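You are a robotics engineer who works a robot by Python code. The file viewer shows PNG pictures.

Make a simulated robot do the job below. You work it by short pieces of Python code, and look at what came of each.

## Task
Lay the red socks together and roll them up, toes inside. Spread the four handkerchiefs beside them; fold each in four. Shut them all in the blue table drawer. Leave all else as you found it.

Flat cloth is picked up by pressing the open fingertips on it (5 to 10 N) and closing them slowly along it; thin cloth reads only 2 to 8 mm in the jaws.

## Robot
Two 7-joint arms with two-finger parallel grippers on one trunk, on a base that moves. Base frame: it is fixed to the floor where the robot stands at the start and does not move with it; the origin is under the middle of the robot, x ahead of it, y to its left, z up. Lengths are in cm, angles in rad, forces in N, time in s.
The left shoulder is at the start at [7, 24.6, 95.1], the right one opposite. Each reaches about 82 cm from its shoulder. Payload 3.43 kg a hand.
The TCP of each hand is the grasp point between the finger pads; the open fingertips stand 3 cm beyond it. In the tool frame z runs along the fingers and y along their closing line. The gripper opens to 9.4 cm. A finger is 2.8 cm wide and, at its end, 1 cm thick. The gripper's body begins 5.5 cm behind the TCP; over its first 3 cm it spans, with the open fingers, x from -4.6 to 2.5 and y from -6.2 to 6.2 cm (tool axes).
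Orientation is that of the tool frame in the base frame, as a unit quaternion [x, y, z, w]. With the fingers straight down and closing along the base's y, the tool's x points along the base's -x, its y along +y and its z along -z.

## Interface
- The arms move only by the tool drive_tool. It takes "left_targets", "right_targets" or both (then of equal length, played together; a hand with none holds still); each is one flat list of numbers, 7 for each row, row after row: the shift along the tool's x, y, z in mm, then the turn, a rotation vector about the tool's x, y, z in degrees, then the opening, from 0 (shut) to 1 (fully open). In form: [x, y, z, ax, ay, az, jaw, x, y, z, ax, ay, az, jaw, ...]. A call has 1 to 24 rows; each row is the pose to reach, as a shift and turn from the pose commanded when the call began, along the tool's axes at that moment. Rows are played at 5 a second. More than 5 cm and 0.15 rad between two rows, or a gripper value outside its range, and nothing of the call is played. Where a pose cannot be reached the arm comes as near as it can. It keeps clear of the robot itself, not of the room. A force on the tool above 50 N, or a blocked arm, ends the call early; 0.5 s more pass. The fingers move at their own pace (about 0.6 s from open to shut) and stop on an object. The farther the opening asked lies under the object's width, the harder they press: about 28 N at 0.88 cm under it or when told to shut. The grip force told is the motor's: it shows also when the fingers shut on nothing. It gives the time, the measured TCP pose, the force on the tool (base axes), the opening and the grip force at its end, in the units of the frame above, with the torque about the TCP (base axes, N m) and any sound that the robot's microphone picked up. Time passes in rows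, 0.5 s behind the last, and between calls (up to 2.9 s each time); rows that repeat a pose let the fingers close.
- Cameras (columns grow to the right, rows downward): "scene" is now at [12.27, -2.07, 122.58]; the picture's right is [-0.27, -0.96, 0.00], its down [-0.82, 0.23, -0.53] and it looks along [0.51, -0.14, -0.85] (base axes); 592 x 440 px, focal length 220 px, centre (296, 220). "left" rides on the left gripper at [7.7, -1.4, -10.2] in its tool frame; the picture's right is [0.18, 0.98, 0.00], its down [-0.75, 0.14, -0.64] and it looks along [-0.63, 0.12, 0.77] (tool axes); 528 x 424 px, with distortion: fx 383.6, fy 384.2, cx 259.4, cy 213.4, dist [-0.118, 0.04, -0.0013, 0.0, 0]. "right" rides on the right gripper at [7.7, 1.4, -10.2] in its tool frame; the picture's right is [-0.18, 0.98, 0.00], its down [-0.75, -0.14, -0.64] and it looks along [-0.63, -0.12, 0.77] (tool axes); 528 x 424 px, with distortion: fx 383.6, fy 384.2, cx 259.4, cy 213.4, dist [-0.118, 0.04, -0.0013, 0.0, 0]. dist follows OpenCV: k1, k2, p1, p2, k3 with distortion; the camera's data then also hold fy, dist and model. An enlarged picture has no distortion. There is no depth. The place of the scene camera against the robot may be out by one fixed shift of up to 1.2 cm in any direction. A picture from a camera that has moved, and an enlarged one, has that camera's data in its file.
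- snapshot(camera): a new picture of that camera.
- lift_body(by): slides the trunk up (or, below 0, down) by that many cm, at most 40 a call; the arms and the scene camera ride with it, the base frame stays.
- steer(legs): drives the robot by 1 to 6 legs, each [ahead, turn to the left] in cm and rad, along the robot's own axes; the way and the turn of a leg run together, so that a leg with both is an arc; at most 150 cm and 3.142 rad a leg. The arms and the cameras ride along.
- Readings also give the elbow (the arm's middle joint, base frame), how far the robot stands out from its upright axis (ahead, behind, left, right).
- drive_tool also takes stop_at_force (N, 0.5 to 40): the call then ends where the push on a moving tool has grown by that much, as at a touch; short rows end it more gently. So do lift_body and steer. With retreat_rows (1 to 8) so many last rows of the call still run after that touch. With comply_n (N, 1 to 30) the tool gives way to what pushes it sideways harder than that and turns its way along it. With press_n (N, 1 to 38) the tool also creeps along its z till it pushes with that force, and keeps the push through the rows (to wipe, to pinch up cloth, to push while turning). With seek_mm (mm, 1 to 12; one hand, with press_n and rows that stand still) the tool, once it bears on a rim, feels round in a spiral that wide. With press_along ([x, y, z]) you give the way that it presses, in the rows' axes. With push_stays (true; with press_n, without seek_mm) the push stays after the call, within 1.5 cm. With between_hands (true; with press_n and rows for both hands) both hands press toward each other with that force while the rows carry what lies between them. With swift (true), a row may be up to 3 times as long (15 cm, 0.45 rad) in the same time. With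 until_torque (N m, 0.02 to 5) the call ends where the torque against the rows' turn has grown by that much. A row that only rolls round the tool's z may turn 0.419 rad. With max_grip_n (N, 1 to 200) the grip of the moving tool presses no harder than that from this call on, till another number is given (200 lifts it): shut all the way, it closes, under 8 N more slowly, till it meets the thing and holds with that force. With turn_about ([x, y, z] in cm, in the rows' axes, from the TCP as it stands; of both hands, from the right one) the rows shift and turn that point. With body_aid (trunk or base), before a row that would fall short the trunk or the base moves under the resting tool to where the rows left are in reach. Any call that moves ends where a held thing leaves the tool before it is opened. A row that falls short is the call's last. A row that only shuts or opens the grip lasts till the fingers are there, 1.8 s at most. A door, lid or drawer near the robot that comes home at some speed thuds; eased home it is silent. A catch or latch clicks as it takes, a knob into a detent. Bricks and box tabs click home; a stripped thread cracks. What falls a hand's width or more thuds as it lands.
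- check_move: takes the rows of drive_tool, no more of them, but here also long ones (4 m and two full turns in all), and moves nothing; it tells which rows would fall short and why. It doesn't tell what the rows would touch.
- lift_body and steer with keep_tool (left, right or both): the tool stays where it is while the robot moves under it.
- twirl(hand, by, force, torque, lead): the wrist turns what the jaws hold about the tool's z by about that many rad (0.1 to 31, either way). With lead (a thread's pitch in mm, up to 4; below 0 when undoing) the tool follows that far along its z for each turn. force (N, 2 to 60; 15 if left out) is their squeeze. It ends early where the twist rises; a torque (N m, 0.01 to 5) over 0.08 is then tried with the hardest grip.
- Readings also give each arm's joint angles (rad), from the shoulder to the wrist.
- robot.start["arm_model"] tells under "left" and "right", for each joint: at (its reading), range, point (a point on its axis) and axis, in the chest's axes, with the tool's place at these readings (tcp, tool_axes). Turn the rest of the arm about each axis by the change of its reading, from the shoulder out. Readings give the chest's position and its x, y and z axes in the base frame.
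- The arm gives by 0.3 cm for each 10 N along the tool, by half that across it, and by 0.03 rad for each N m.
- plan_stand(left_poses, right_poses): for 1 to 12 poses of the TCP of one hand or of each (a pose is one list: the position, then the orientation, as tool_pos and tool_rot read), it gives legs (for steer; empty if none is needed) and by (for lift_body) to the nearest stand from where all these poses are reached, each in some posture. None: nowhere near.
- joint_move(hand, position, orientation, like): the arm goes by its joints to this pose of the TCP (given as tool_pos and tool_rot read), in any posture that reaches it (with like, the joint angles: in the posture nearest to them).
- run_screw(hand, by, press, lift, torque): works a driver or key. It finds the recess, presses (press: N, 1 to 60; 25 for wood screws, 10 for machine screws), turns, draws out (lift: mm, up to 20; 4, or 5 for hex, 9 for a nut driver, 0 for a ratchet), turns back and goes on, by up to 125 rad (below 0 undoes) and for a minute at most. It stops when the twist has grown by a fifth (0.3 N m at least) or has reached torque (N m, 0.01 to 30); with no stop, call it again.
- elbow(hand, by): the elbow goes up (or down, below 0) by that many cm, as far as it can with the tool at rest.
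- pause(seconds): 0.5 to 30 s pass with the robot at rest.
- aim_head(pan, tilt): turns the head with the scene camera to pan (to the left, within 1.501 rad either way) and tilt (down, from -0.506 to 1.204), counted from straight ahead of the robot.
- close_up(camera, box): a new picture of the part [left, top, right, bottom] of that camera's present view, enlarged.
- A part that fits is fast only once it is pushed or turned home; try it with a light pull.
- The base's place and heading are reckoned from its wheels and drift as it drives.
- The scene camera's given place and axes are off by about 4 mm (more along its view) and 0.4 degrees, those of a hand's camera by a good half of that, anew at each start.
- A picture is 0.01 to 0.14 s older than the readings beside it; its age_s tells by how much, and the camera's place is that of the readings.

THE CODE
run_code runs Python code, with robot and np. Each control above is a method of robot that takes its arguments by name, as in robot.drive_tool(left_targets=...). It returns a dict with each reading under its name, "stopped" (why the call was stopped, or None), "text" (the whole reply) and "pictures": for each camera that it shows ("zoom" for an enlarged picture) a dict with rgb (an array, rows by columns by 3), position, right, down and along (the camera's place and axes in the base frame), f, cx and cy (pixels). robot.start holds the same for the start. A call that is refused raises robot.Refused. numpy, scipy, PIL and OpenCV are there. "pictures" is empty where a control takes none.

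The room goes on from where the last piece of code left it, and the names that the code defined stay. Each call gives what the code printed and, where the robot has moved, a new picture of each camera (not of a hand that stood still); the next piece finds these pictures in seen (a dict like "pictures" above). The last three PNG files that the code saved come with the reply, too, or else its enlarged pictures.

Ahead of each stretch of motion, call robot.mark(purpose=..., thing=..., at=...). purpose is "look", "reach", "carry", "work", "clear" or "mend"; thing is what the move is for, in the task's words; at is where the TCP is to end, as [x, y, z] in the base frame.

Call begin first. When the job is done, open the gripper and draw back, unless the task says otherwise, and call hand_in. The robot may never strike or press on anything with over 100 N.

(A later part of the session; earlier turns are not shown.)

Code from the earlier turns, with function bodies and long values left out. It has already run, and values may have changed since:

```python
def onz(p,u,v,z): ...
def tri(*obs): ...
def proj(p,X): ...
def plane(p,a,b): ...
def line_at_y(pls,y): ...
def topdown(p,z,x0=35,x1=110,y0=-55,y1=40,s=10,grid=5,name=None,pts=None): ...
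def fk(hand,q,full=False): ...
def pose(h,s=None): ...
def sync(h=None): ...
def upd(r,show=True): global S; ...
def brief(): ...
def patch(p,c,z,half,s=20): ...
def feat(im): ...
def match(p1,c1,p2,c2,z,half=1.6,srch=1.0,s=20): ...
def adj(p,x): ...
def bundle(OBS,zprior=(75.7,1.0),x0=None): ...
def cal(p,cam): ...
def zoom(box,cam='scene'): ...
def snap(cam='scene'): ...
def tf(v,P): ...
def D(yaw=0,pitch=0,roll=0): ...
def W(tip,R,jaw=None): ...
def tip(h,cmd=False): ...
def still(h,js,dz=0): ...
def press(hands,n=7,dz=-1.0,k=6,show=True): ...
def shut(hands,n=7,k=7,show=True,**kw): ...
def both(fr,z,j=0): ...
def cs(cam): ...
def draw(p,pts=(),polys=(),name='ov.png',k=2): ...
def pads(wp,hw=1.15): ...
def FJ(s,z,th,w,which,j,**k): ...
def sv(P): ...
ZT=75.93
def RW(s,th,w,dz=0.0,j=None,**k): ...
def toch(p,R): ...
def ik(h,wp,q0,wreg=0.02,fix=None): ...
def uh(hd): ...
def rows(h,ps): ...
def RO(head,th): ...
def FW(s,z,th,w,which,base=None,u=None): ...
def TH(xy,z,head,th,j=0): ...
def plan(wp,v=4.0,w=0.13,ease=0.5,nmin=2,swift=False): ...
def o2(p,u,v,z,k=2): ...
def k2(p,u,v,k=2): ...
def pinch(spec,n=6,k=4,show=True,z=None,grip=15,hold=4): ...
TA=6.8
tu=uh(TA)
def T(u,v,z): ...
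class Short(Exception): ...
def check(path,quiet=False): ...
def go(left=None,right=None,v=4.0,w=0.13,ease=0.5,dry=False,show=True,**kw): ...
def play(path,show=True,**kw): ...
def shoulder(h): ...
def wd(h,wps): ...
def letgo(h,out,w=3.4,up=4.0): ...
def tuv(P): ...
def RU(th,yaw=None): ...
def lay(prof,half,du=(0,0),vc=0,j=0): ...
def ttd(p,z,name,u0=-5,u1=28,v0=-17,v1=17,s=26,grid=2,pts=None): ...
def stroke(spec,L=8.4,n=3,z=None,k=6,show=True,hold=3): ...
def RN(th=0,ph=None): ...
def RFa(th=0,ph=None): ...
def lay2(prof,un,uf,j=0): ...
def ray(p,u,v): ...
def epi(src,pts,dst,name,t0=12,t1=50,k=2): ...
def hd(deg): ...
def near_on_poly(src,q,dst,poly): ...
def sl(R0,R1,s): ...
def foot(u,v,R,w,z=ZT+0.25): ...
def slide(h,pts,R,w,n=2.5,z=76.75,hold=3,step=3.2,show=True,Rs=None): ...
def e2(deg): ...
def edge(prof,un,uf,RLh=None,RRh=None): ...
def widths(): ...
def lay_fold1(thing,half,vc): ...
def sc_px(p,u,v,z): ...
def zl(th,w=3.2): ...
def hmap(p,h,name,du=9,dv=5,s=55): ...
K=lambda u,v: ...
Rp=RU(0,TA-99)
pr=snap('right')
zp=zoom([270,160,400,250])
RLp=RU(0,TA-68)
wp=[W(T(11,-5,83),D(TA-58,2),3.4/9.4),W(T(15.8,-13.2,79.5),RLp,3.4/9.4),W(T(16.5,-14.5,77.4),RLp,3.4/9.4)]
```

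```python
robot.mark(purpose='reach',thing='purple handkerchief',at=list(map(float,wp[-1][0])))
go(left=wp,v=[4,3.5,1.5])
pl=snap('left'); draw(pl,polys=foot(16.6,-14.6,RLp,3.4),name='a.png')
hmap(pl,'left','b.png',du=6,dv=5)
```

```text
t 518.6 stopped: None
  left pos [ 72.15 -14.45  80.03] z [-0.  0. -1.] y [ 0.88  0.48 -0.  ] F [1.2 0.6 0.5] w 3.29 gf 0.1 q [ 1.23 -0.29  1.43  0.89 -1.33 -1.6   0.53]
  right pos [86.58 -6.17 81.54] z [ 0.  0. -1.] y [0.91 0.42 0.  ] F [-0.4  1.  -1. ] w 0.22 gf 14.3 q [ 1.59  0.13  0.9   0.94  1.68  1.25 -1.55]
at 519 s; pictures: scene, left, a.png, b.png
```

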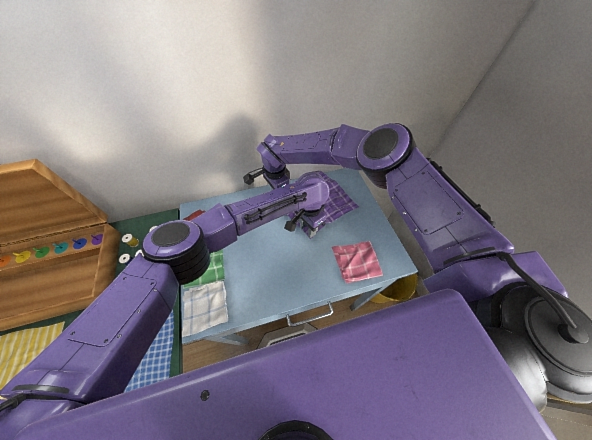

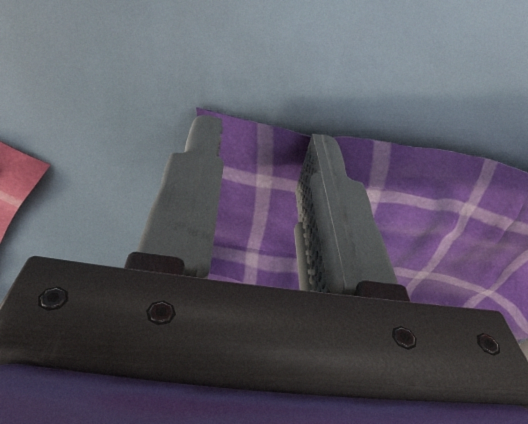

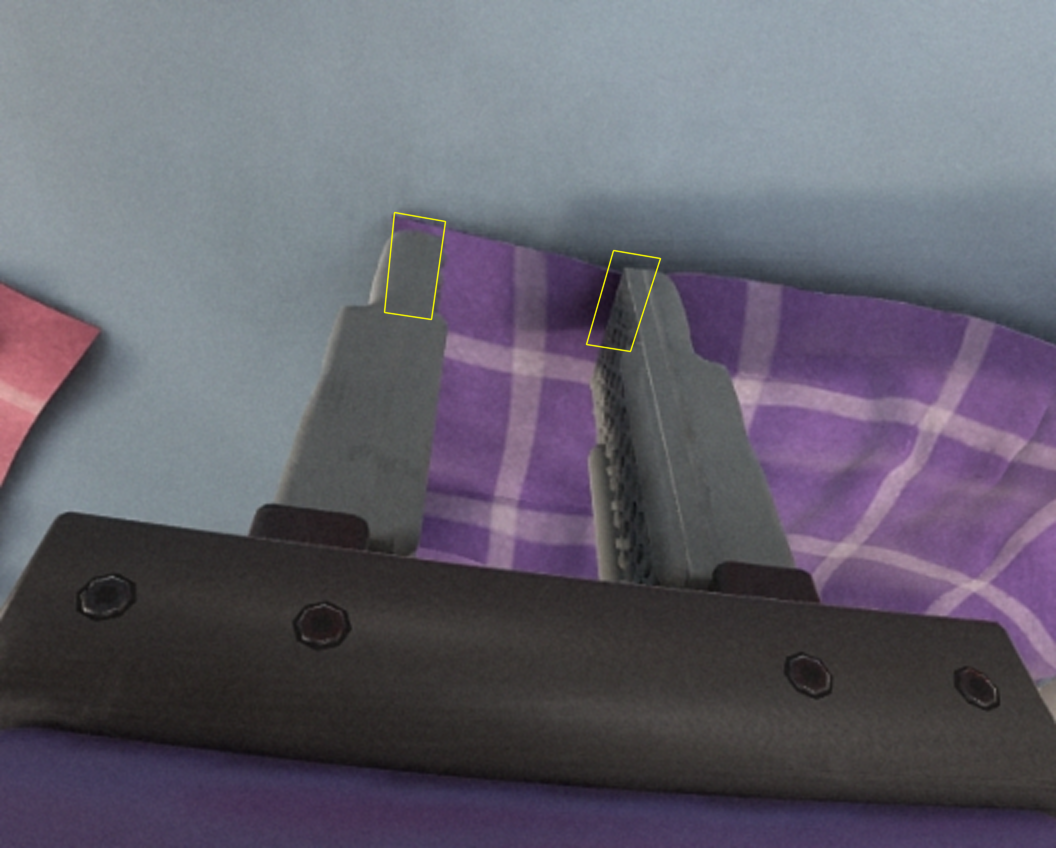

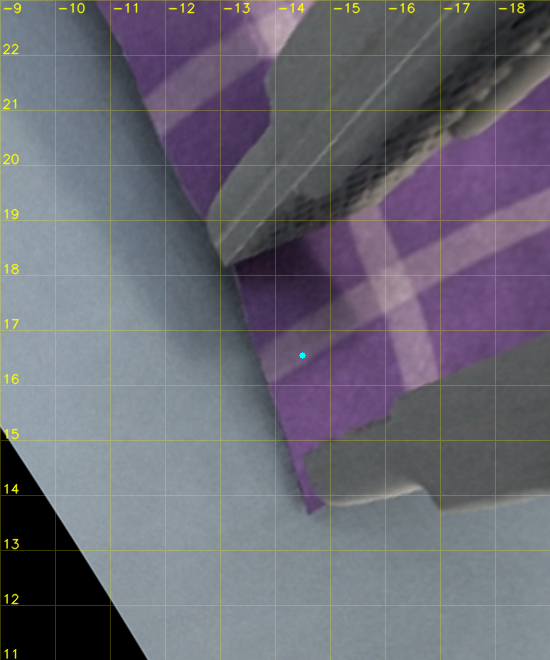

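```python
robot.mark(purpose='reach',thing='purple handkerchief',at=list(map(float,T(17.8,-14.4,79))))
pinch({'left':(T(16.65,-14.85,0),RLp,3.4,(1.2*hd(22))[:2])},n=8,k=5,z=ZT+0.5)
print(widths(),tuv(tip('left')),tuv(tip('right')),np.linalg.norm(tip('left')-tip('right')))
pl=snap('left'); draw(pl,name='a.png')
```

```text
t 521.5 stopped: None
  left pos [ 73.26 -14.33  79.06] z [-0. -0. -1.] y [ 0.88  0.48 -0.  ] F [-1.1 -0.9  7.6] w 0.22 gf 14.6 q [ 1.21 -0.33  1.41  0.79 -1.33 -1.56  0.45]
  right pos [86.51 -6.18 81.61] z [ 0. -0. -1.] y [0.91 0.42 0.  ] F [-0.5  0.9 -0.7] w 0.22 gf 13.6 q [ 1.59  0.13  0.9   0.94  1.68  1.25 -1.55]
(0.22, 0.22) [ 17.66 -14.53  76.06] [31.79 -8.   78.61] 15.771305005716355
at 522 s; pictures: scene, left, a.png
```

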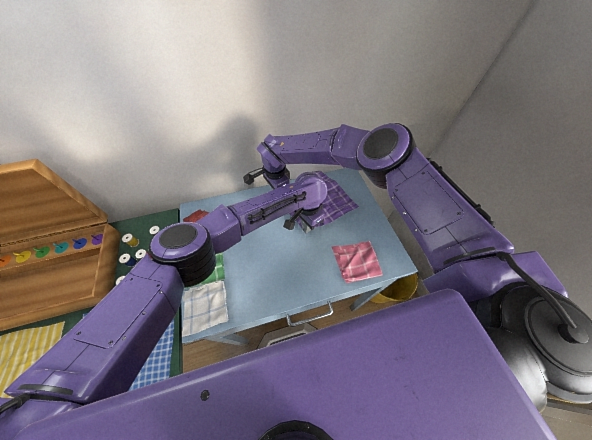

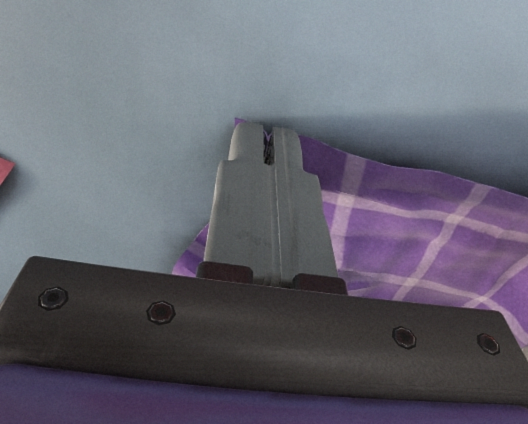

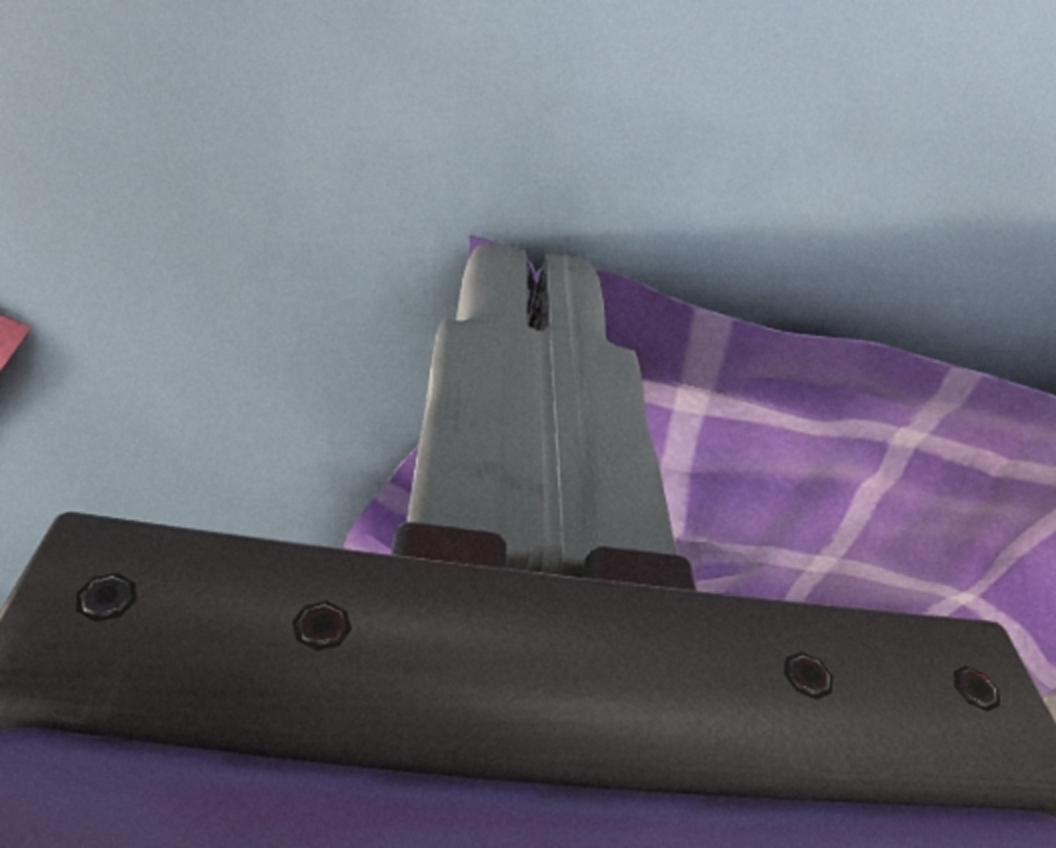

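```python
robot.mark(purpose='work',thing='purple handkerchief',at=list(map(float,T(2.5,-10.5,100))))
Lw=[W(T(16.6,-13.6,79.5),RU(0,TA-70),0),W(T(12,-11,88),RU(0,TA-78),0),W(T(5.5,-10,95),RU(0,TA-87),0),W(T(2.5,-10.5,97),RU(0),0)]
Rw=[W(T(31.5,-7.8,80.3),RU(0,TA-72),0),W(T(27.8,-7.8,88),RU(0,TA-79),0),W(T(21.8,-9.2,95),RU(0,TA-87),0),W(T(18.9,-10.5,97),RU(0),0)]
go(left=Lw,right=Rw,v=[2.5,4,4,2.5])
print(widths())
zp=zoom([222,160,400,300]); draw(zp,name='a.png')
```

```text
t 523.9 stopped: None
  left pos [ 57.75 -12.    99.58] z [ 0.01  0.   -1.  ] y [0.99 0.12 0.01] F [1.7 0.3 0. ] w 0.22 gf 14.5 q [ 1.62 -0.01  1.57  1.78 -0.92 -1.89  0.83]
  right pos [ 73.85 -10.26  99.54] z [ 0.  0. -1.] y [0.99 0.13 0.  ] F [-0.4  1.4 -1. ] w 0.22 gf 14.2 q [ 2.2   0.52  0.87  1.84  1.67  1.33 -0.94]
(0.22, 0.22)
at 525 s; pictures: scene, right, left, a.png
```

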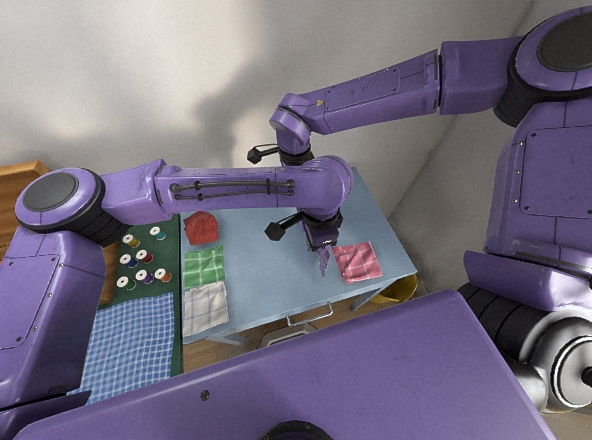

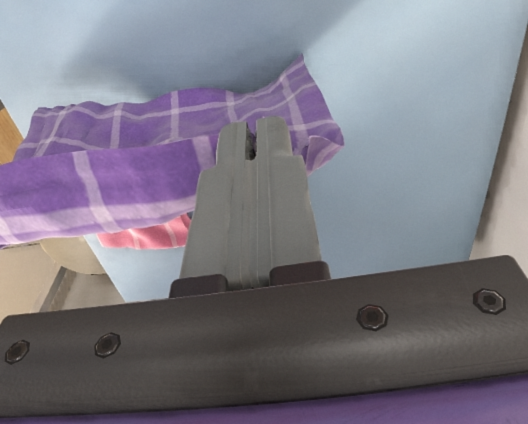

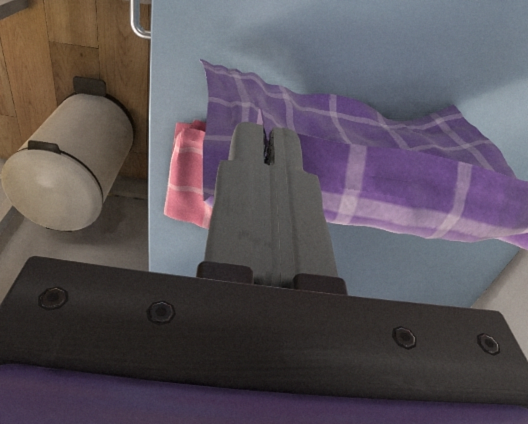

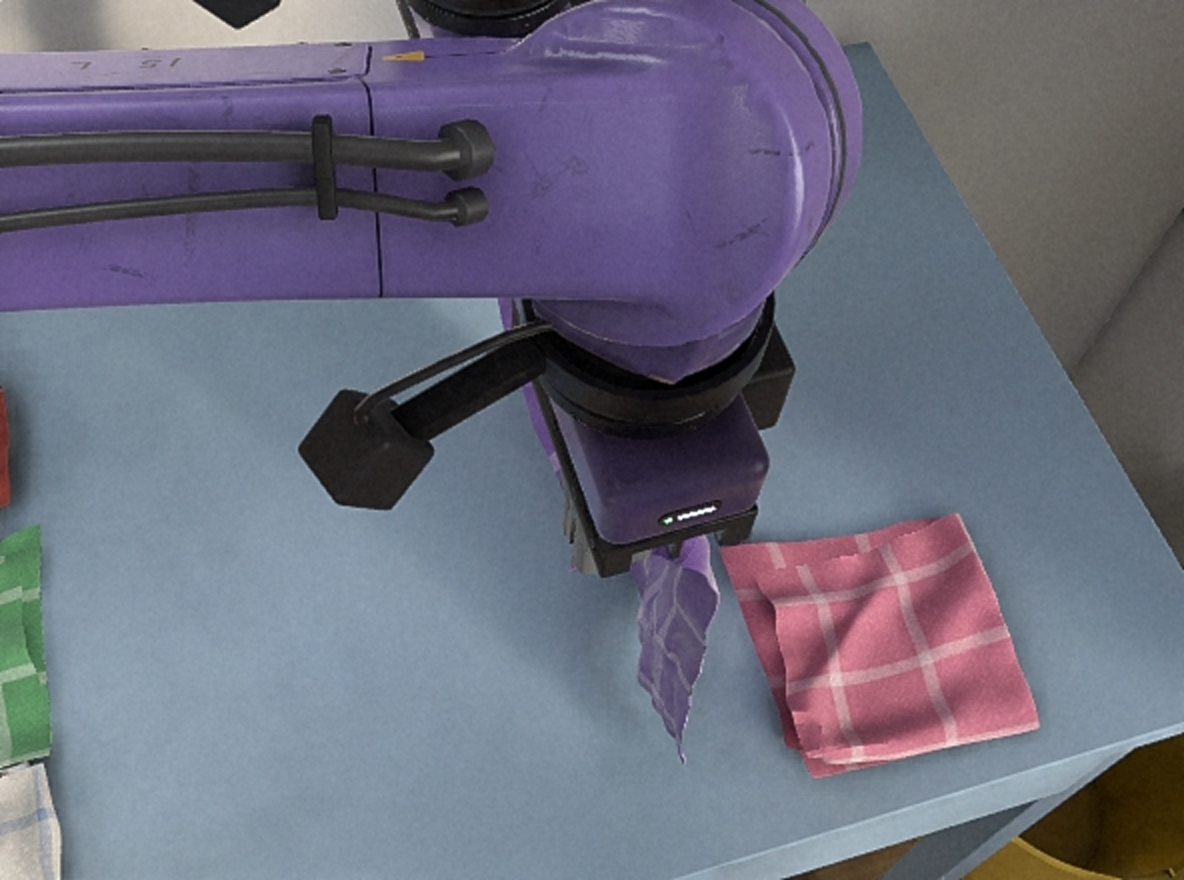

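```python
robot.mark(purpose='work',thing='purple handkerchief',at=list(map(float,T(2.5,10.6,79.3))))
go(**edge([(-9.0,95.3),(-4.8,92.1),(3,84),(8.4,78.5),(10.6,76.4)],2.5,19.0),v=[2.5,3.5,3.5,3,1.5])
print(widths())
zp=zoom([222,205,338,312]); draw(zp,name='a.png')
ttd(zp,ZT+0.25,'b.png')
```

```text
t 529.1 stopped: None
  left pos [55.35  8.96 79.15] z [ 0.  0. -1.] y [0.99 0.12 0.  ] F [ 1.5 -0.6  0.5] w 0.22 gf 14.4 q [ 1.21  0.7   1.29  2.17 -1.64 -1.58  0.47]
  right pos [71.37 10.66 79.09] z [ 0.01  0.   -1.  ] y [0.99 0.13 0.01] F [-0.2  0.5  2.1] w 0.22 gf 14.1 q [ 1.59 -0.2   0.9   1.12  1.6   1.16 -0.68]
(0.22, 0.22)
at 529 s; pictures: scene, right, left, a.png, b.png
```

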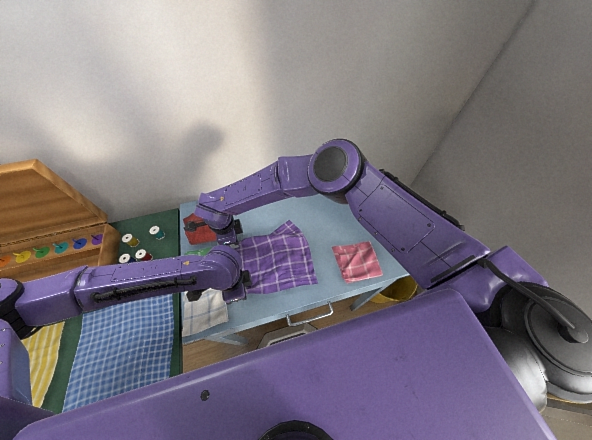

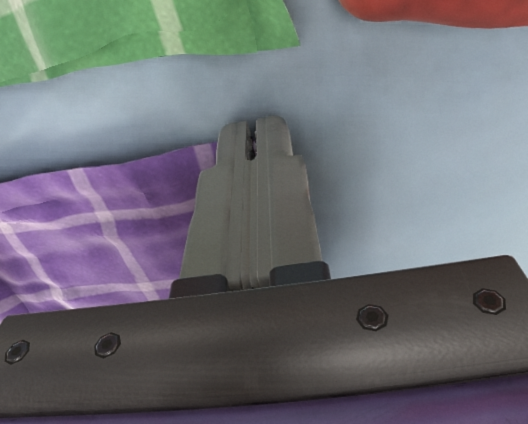

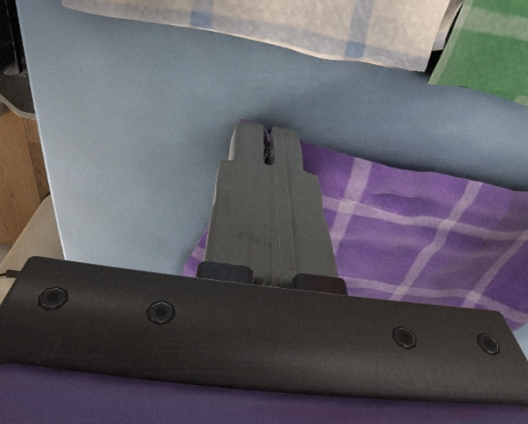

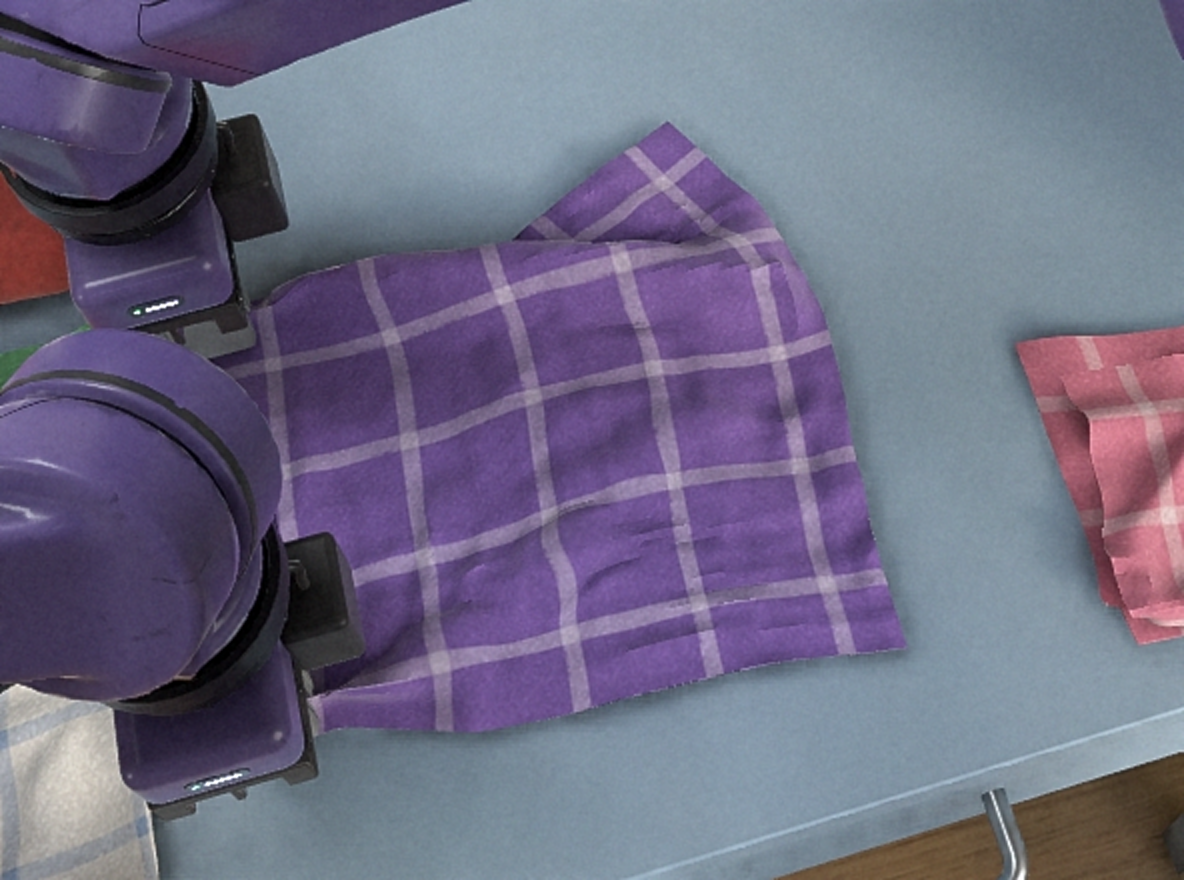

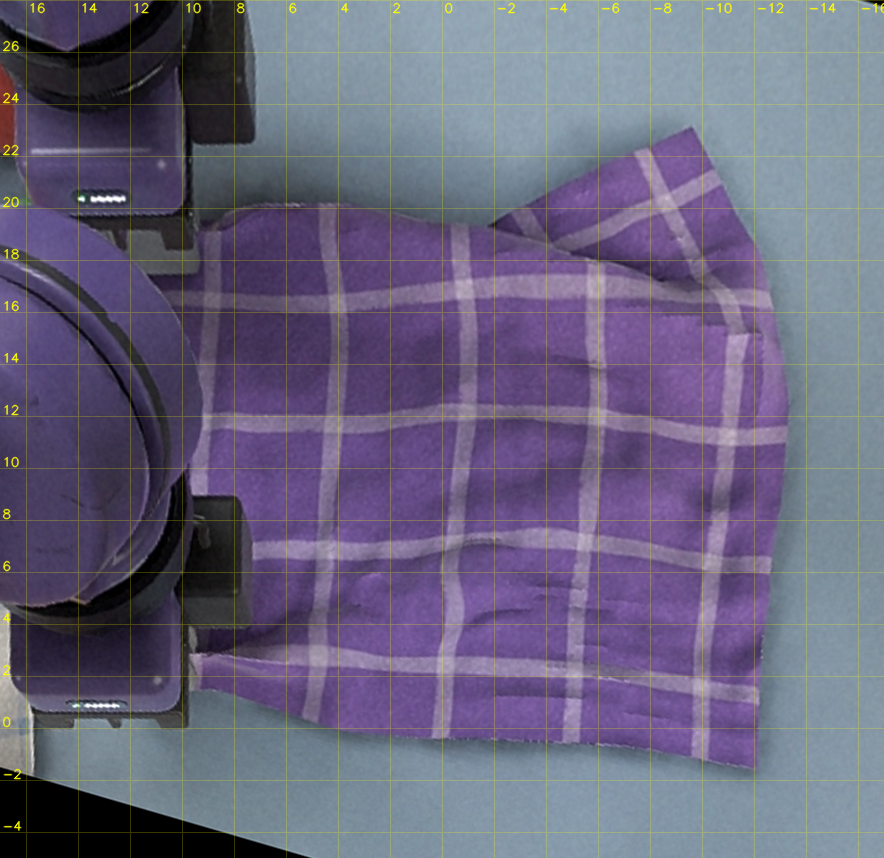

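```python
robot.mark(purpose='clear',thing='purple handkerchief',at=list(map(float,T(10.5,14,87))))
Lw=letgo('left',-tu,3.4,3.5); Rw=letgo('right',tu,3.6,3.5)
Lw+=[W(T(9,14,84),RU(0),3.4/9.4)]; Rw+=[W(T(24,-6,84),RU(0),3.4/9.4)]
go(left=Lw,right=Rw,v=[1,1,2.5,4])
zp=zoom([222,205,338,312]); draw(zp,name='a.png')
ttd(zp,ZT+0.25,'b.png')
```

```text
t 531.5 stopped: None
  left pos [61.38 13.14 86.76] z [ 0.  0. -1.] y [0.99 0.12 0.  ] F [ 0.7 -0.1  0.2] w 3.4 gf 0.1 q [ 1.37  0.83  1.42  2.15 -1.35 -1.67  0.29]
  right pos [78.41 -5.2  86.59] z [ 0.  0. -1.] y [0.99 0.13 0.  ] F [-1.   1.6 -0.8] w 3.29 gf 0.0 q [ 1.85  0.27  0.86  1.48  1.64  1.16 -0.9 ]
at 531 s; pictures: scene, right, left, a.png, b.png
```

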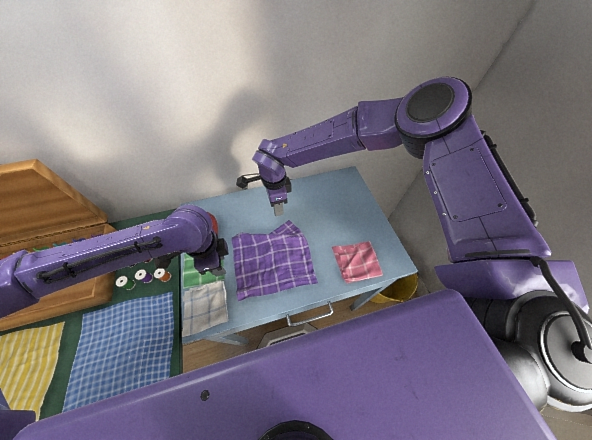

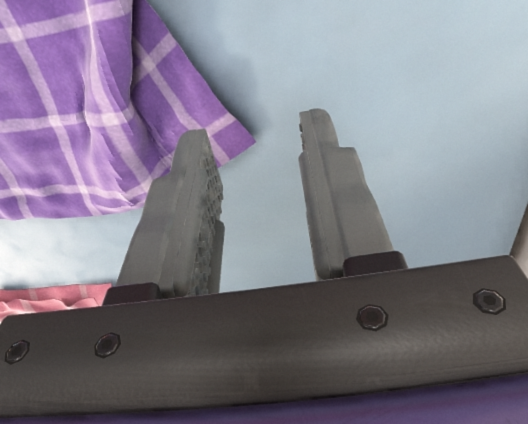

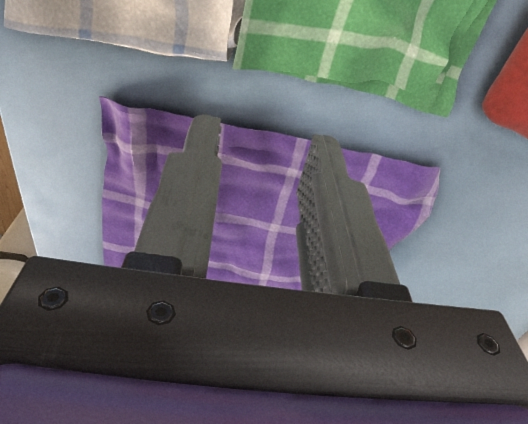

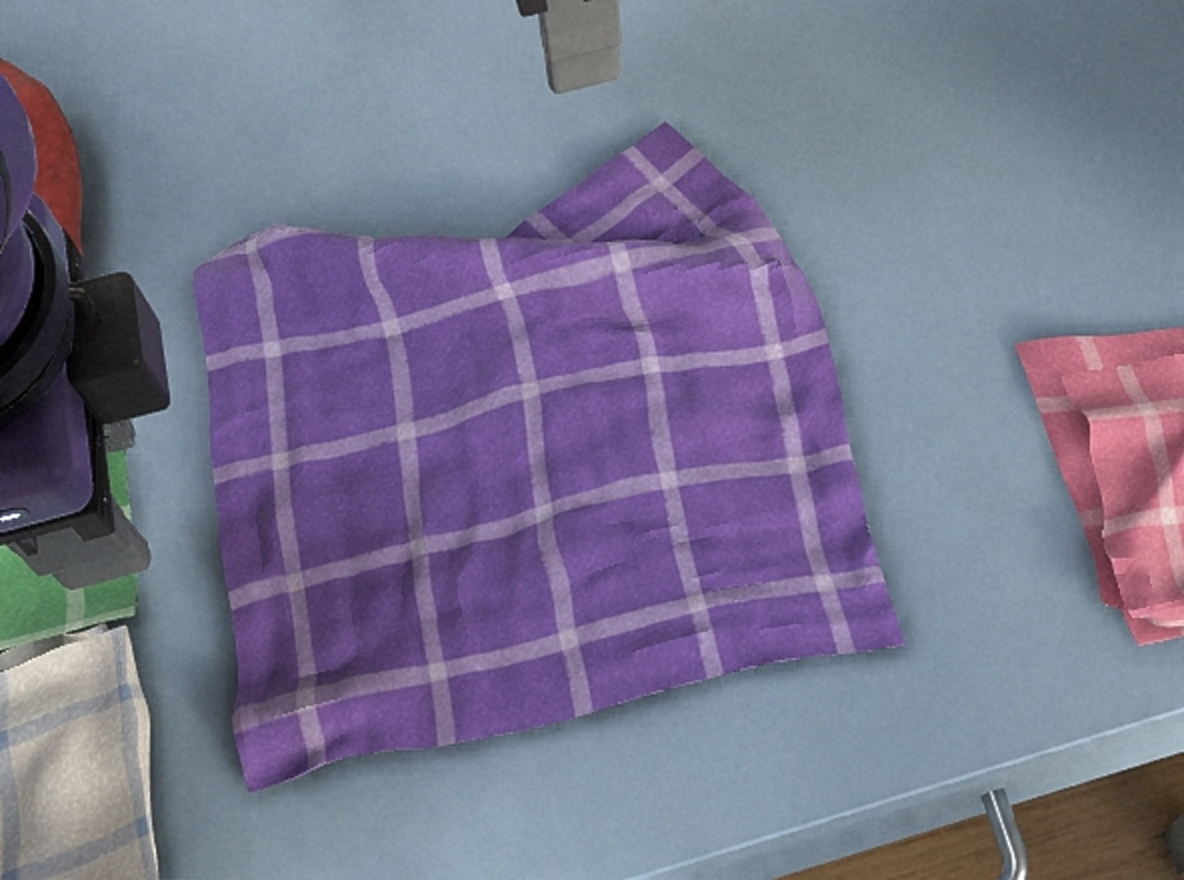

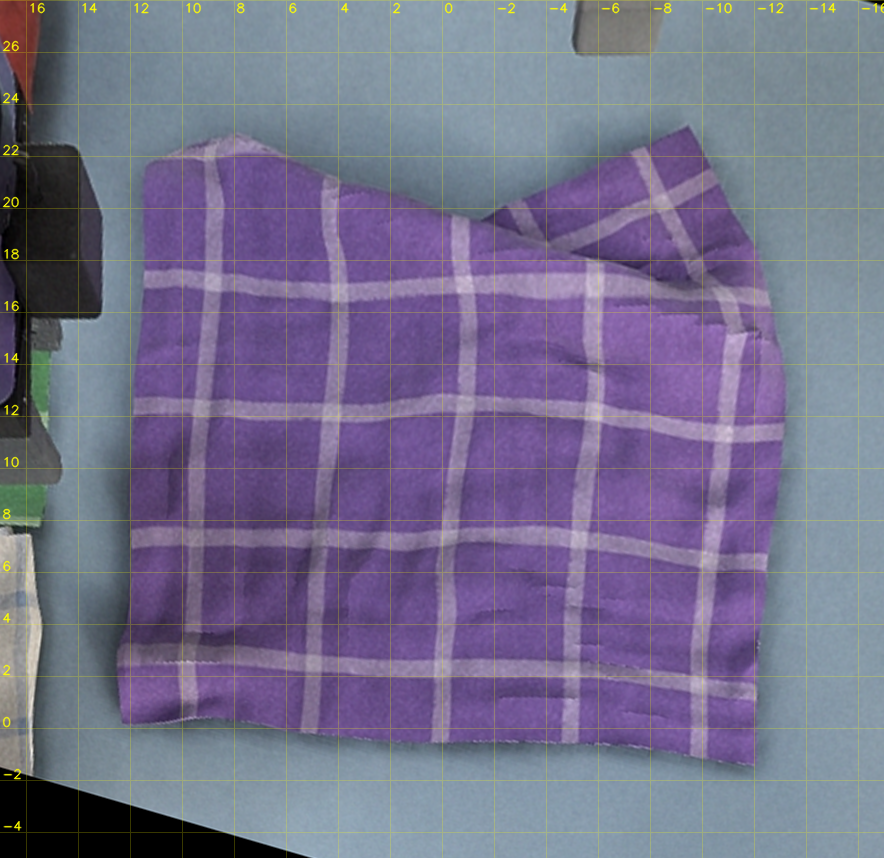

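```python
zl=zoom([350,130,490,250],'left'); draw(zl,name='a.png')
zr=zoom([0,0,270,220],'right'); draw(zr,name='b.png')
zs=zoom([226,220,270,256]); draw(zs,name='c.png')
```

```text
at 531 s; pictures: a.png, b.png, c.png
```

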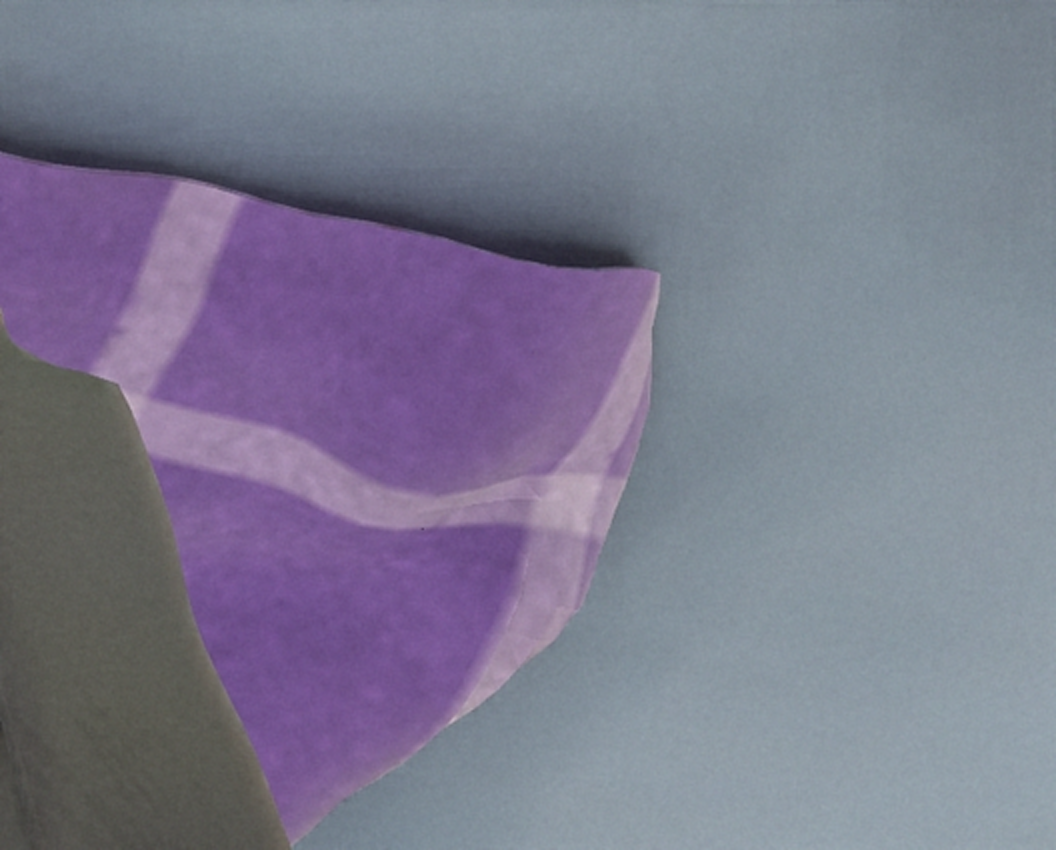

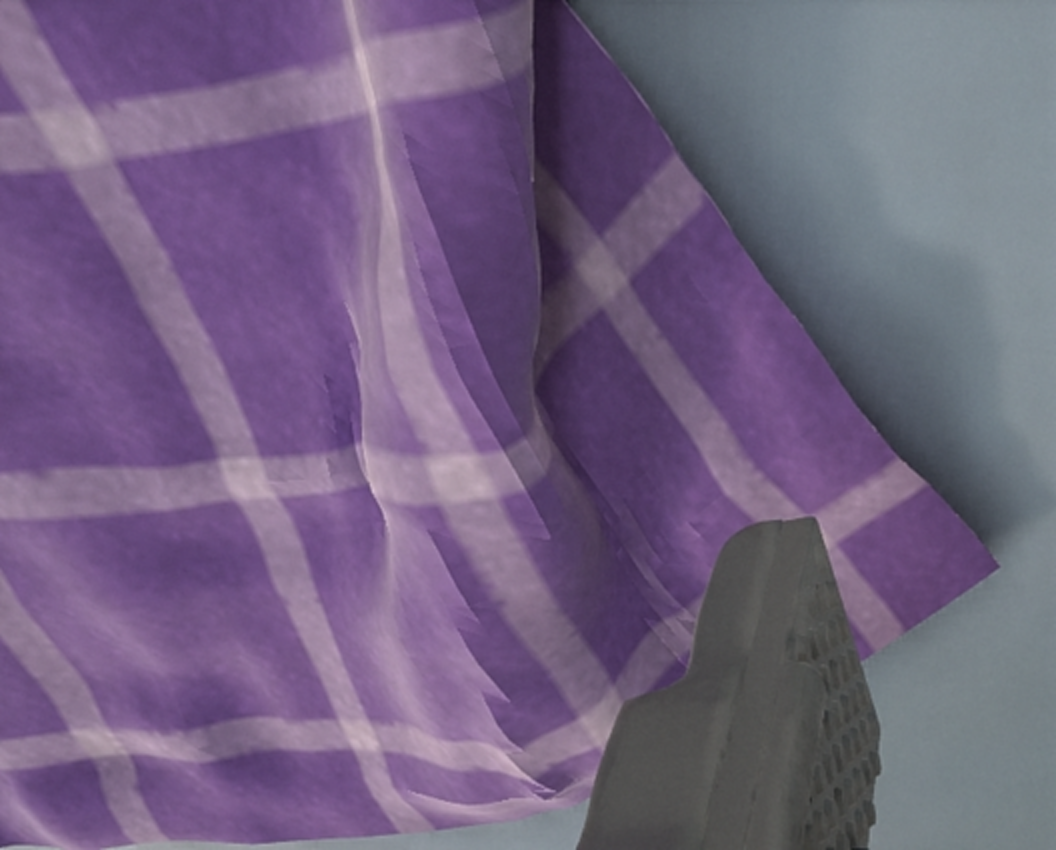

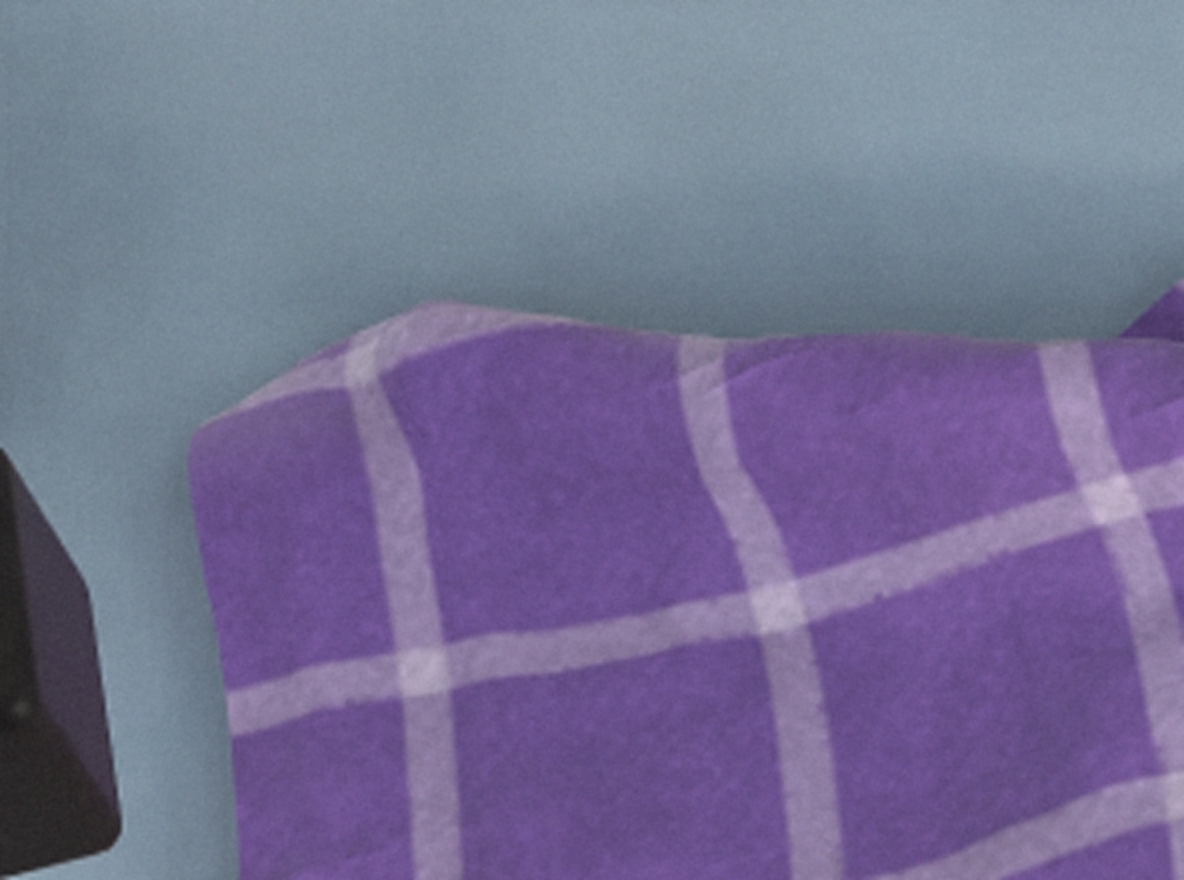

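```python
wj=1.5/9.4
robot.mark(purpose='reach',thing='purple handkerchief',at=list(map(float,T(2.7,9.5,80))))
Lw=[W(T(6,12,82),RU(0),2.4/9.4),W(T(3.0,9.8,79),RU(0),wj),W(T(2.7,9.5,77.1),RU(0),wj)]
Rw=[W(T(12,-8,83),RU(0),2.4/9.4),W(T(2.6,-9.5,79.5),RU(0),wj),W(T(1.6,-9.6,77.1),RU(0),wj)]
go(left=Lw,right=Rw,v=[4,3.5,1.5],show=False)
def slide2(a,b,R,w,n=2.5,z=76.6,hold=3,N=5):
    path={}
    for h in a:
        A=np.array(a[h],float);B=np.array(b[h],float);Rh=R[h] if isinstance(R,dict) else R
        ps=[W(T(*A,z-0.01*i),Rh,w) for i in range(hold)]
        for i in range(1,N+1):
            t=i/N;s=0.5*t+0.5*t*t*(3-2*t);ps.append(W(T(*(A+(B-A)*s),z-0.03),Rh,w))
        path[h]=ps
    if not check(path,True)['ok']: raise Short('slide2')
    return play(path,True,press_n=n)
robot.mark(purpose='work',thing='purple handkerchief',at=list(map(float,T(-4.2,9.6,79))))
slide2({'left':(2.7,9.5),'right':(1.6,-9.6)},{'left':(-4.2,9.6),'right':(-4.3,-9.7)},RU(0),wj)
zp=zoom([222,215,338,322]); draw(zp,name='a.png')
ttd(zp,ZT+0.25,'b.png',u0=-9,u1=25)
```

```text
t 535.9 stopped: None
  left pos [48.78  7.2  79.09] z [ 0.  0. -1.] y [0.99 0.12 0.  ] F [2.6 0.7 3.5] w 1.44 gf 0.0 q [ 1.22  0.65  1.17  2.32 -1.74 -1.61  0.71]
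  right pos [ 50.83 -12.28  79.07] z [ 0. -0. -1.] y [0.99 0.12 0.  ] F [0.5 1.3 2.9] w 1.37 gf 0.0 q [1.83 0.36 0.64 2.38 0.8  0.98 0.26]
at 536 s; pictures: scene, right, left, a.png, b.png
```

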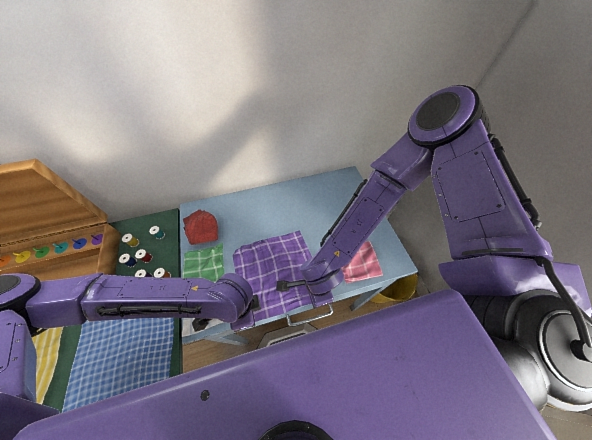

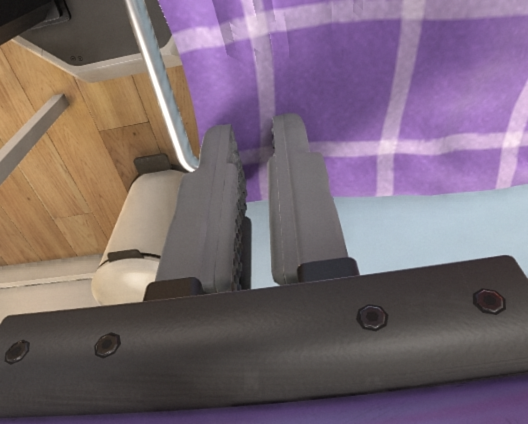

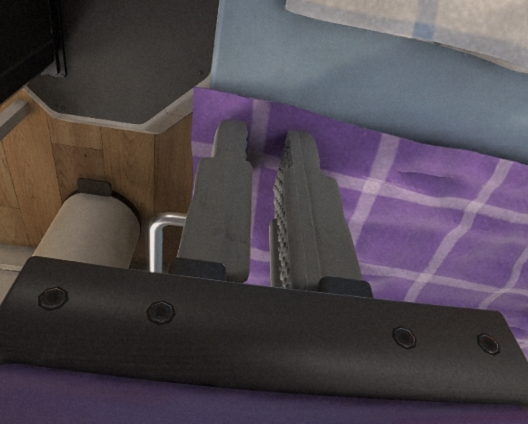

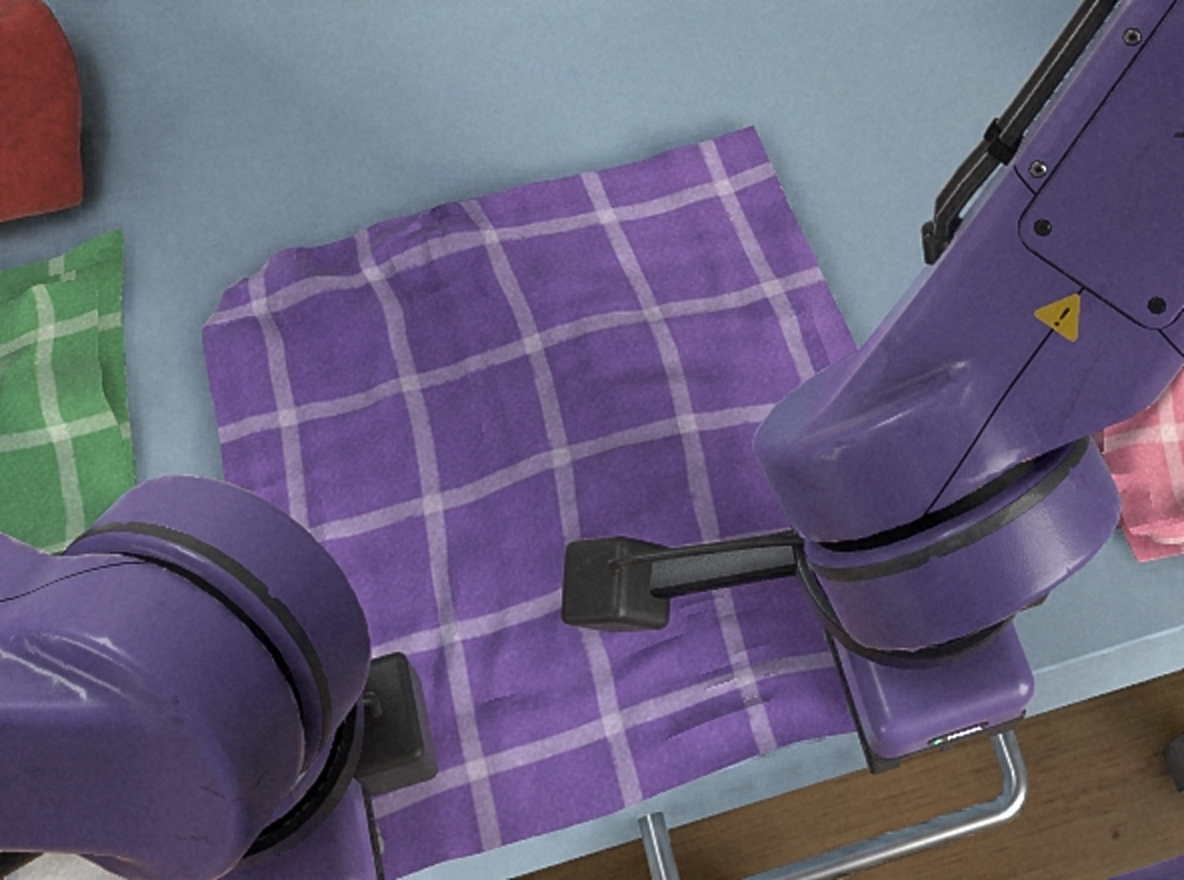

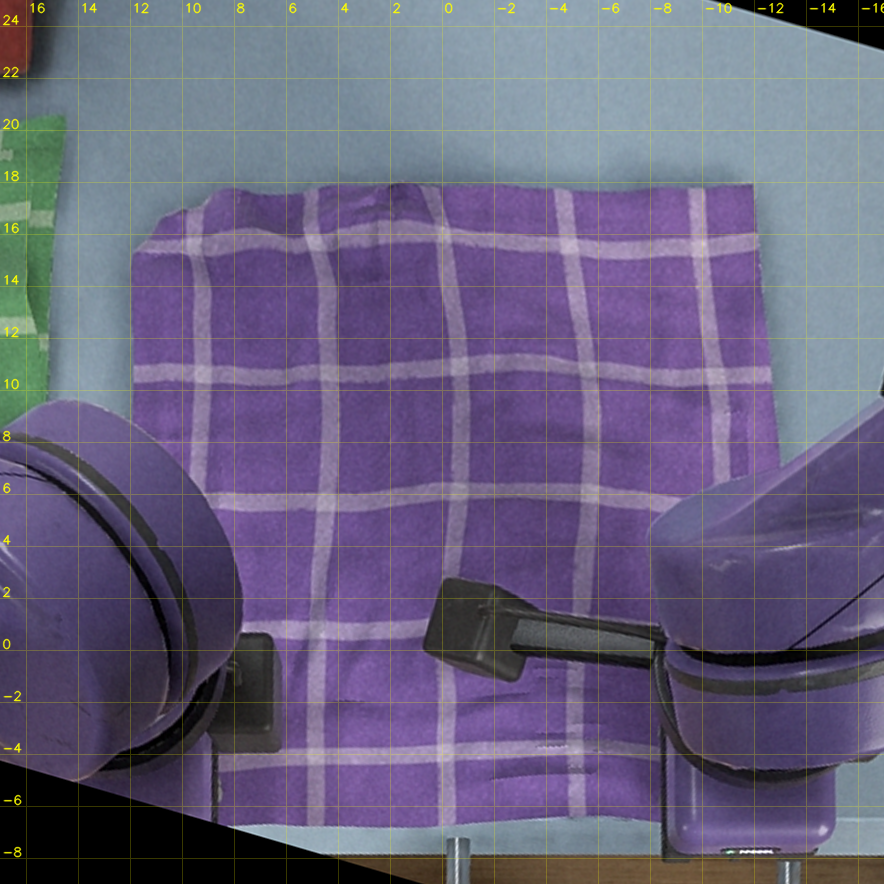

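```python
robot.mark(purpose='work',thing='purple handkerchief',at=list(map(float,T(-5.6,7.3,79))))
slide2({'left':(-4.2,9.6),'right':(-4.3,-9.7)},{'left':(-5.7,7.3),'right':(-5.6,-12.0)},RU(0),wj,z=76.12,hold=0,N=3)
zp=zoom([222,215,338,322]); draw(zp,name='a.png')
ttd(zp,ZT+0.25,'b.png',u0=-9,u1=25)
```

```text
t 537.0 stopped: None
  left pos [47.46  4.61 79.08] z [ 0.    0.01 -1.  ] y [0.99 0.12 0.  ] F [1.7 0.4 0.5] w 1.48 gf 0.1 q [ 1.21  0.54  1.16  2.3  -1.72 -1.64  0.82]
  right pos [ 49.77 -14.59  79.06] z [ 0.  0. -1.] y [0.99 0.12 0.  ] F [0.4 1.6 2.9] w 1.37 gf 0.4 q [1.84 0.41 0.57 2.44 0.71 0.97 0.3 ]
at 537 s; pictures: scene, right, left, a.png, b.png
```

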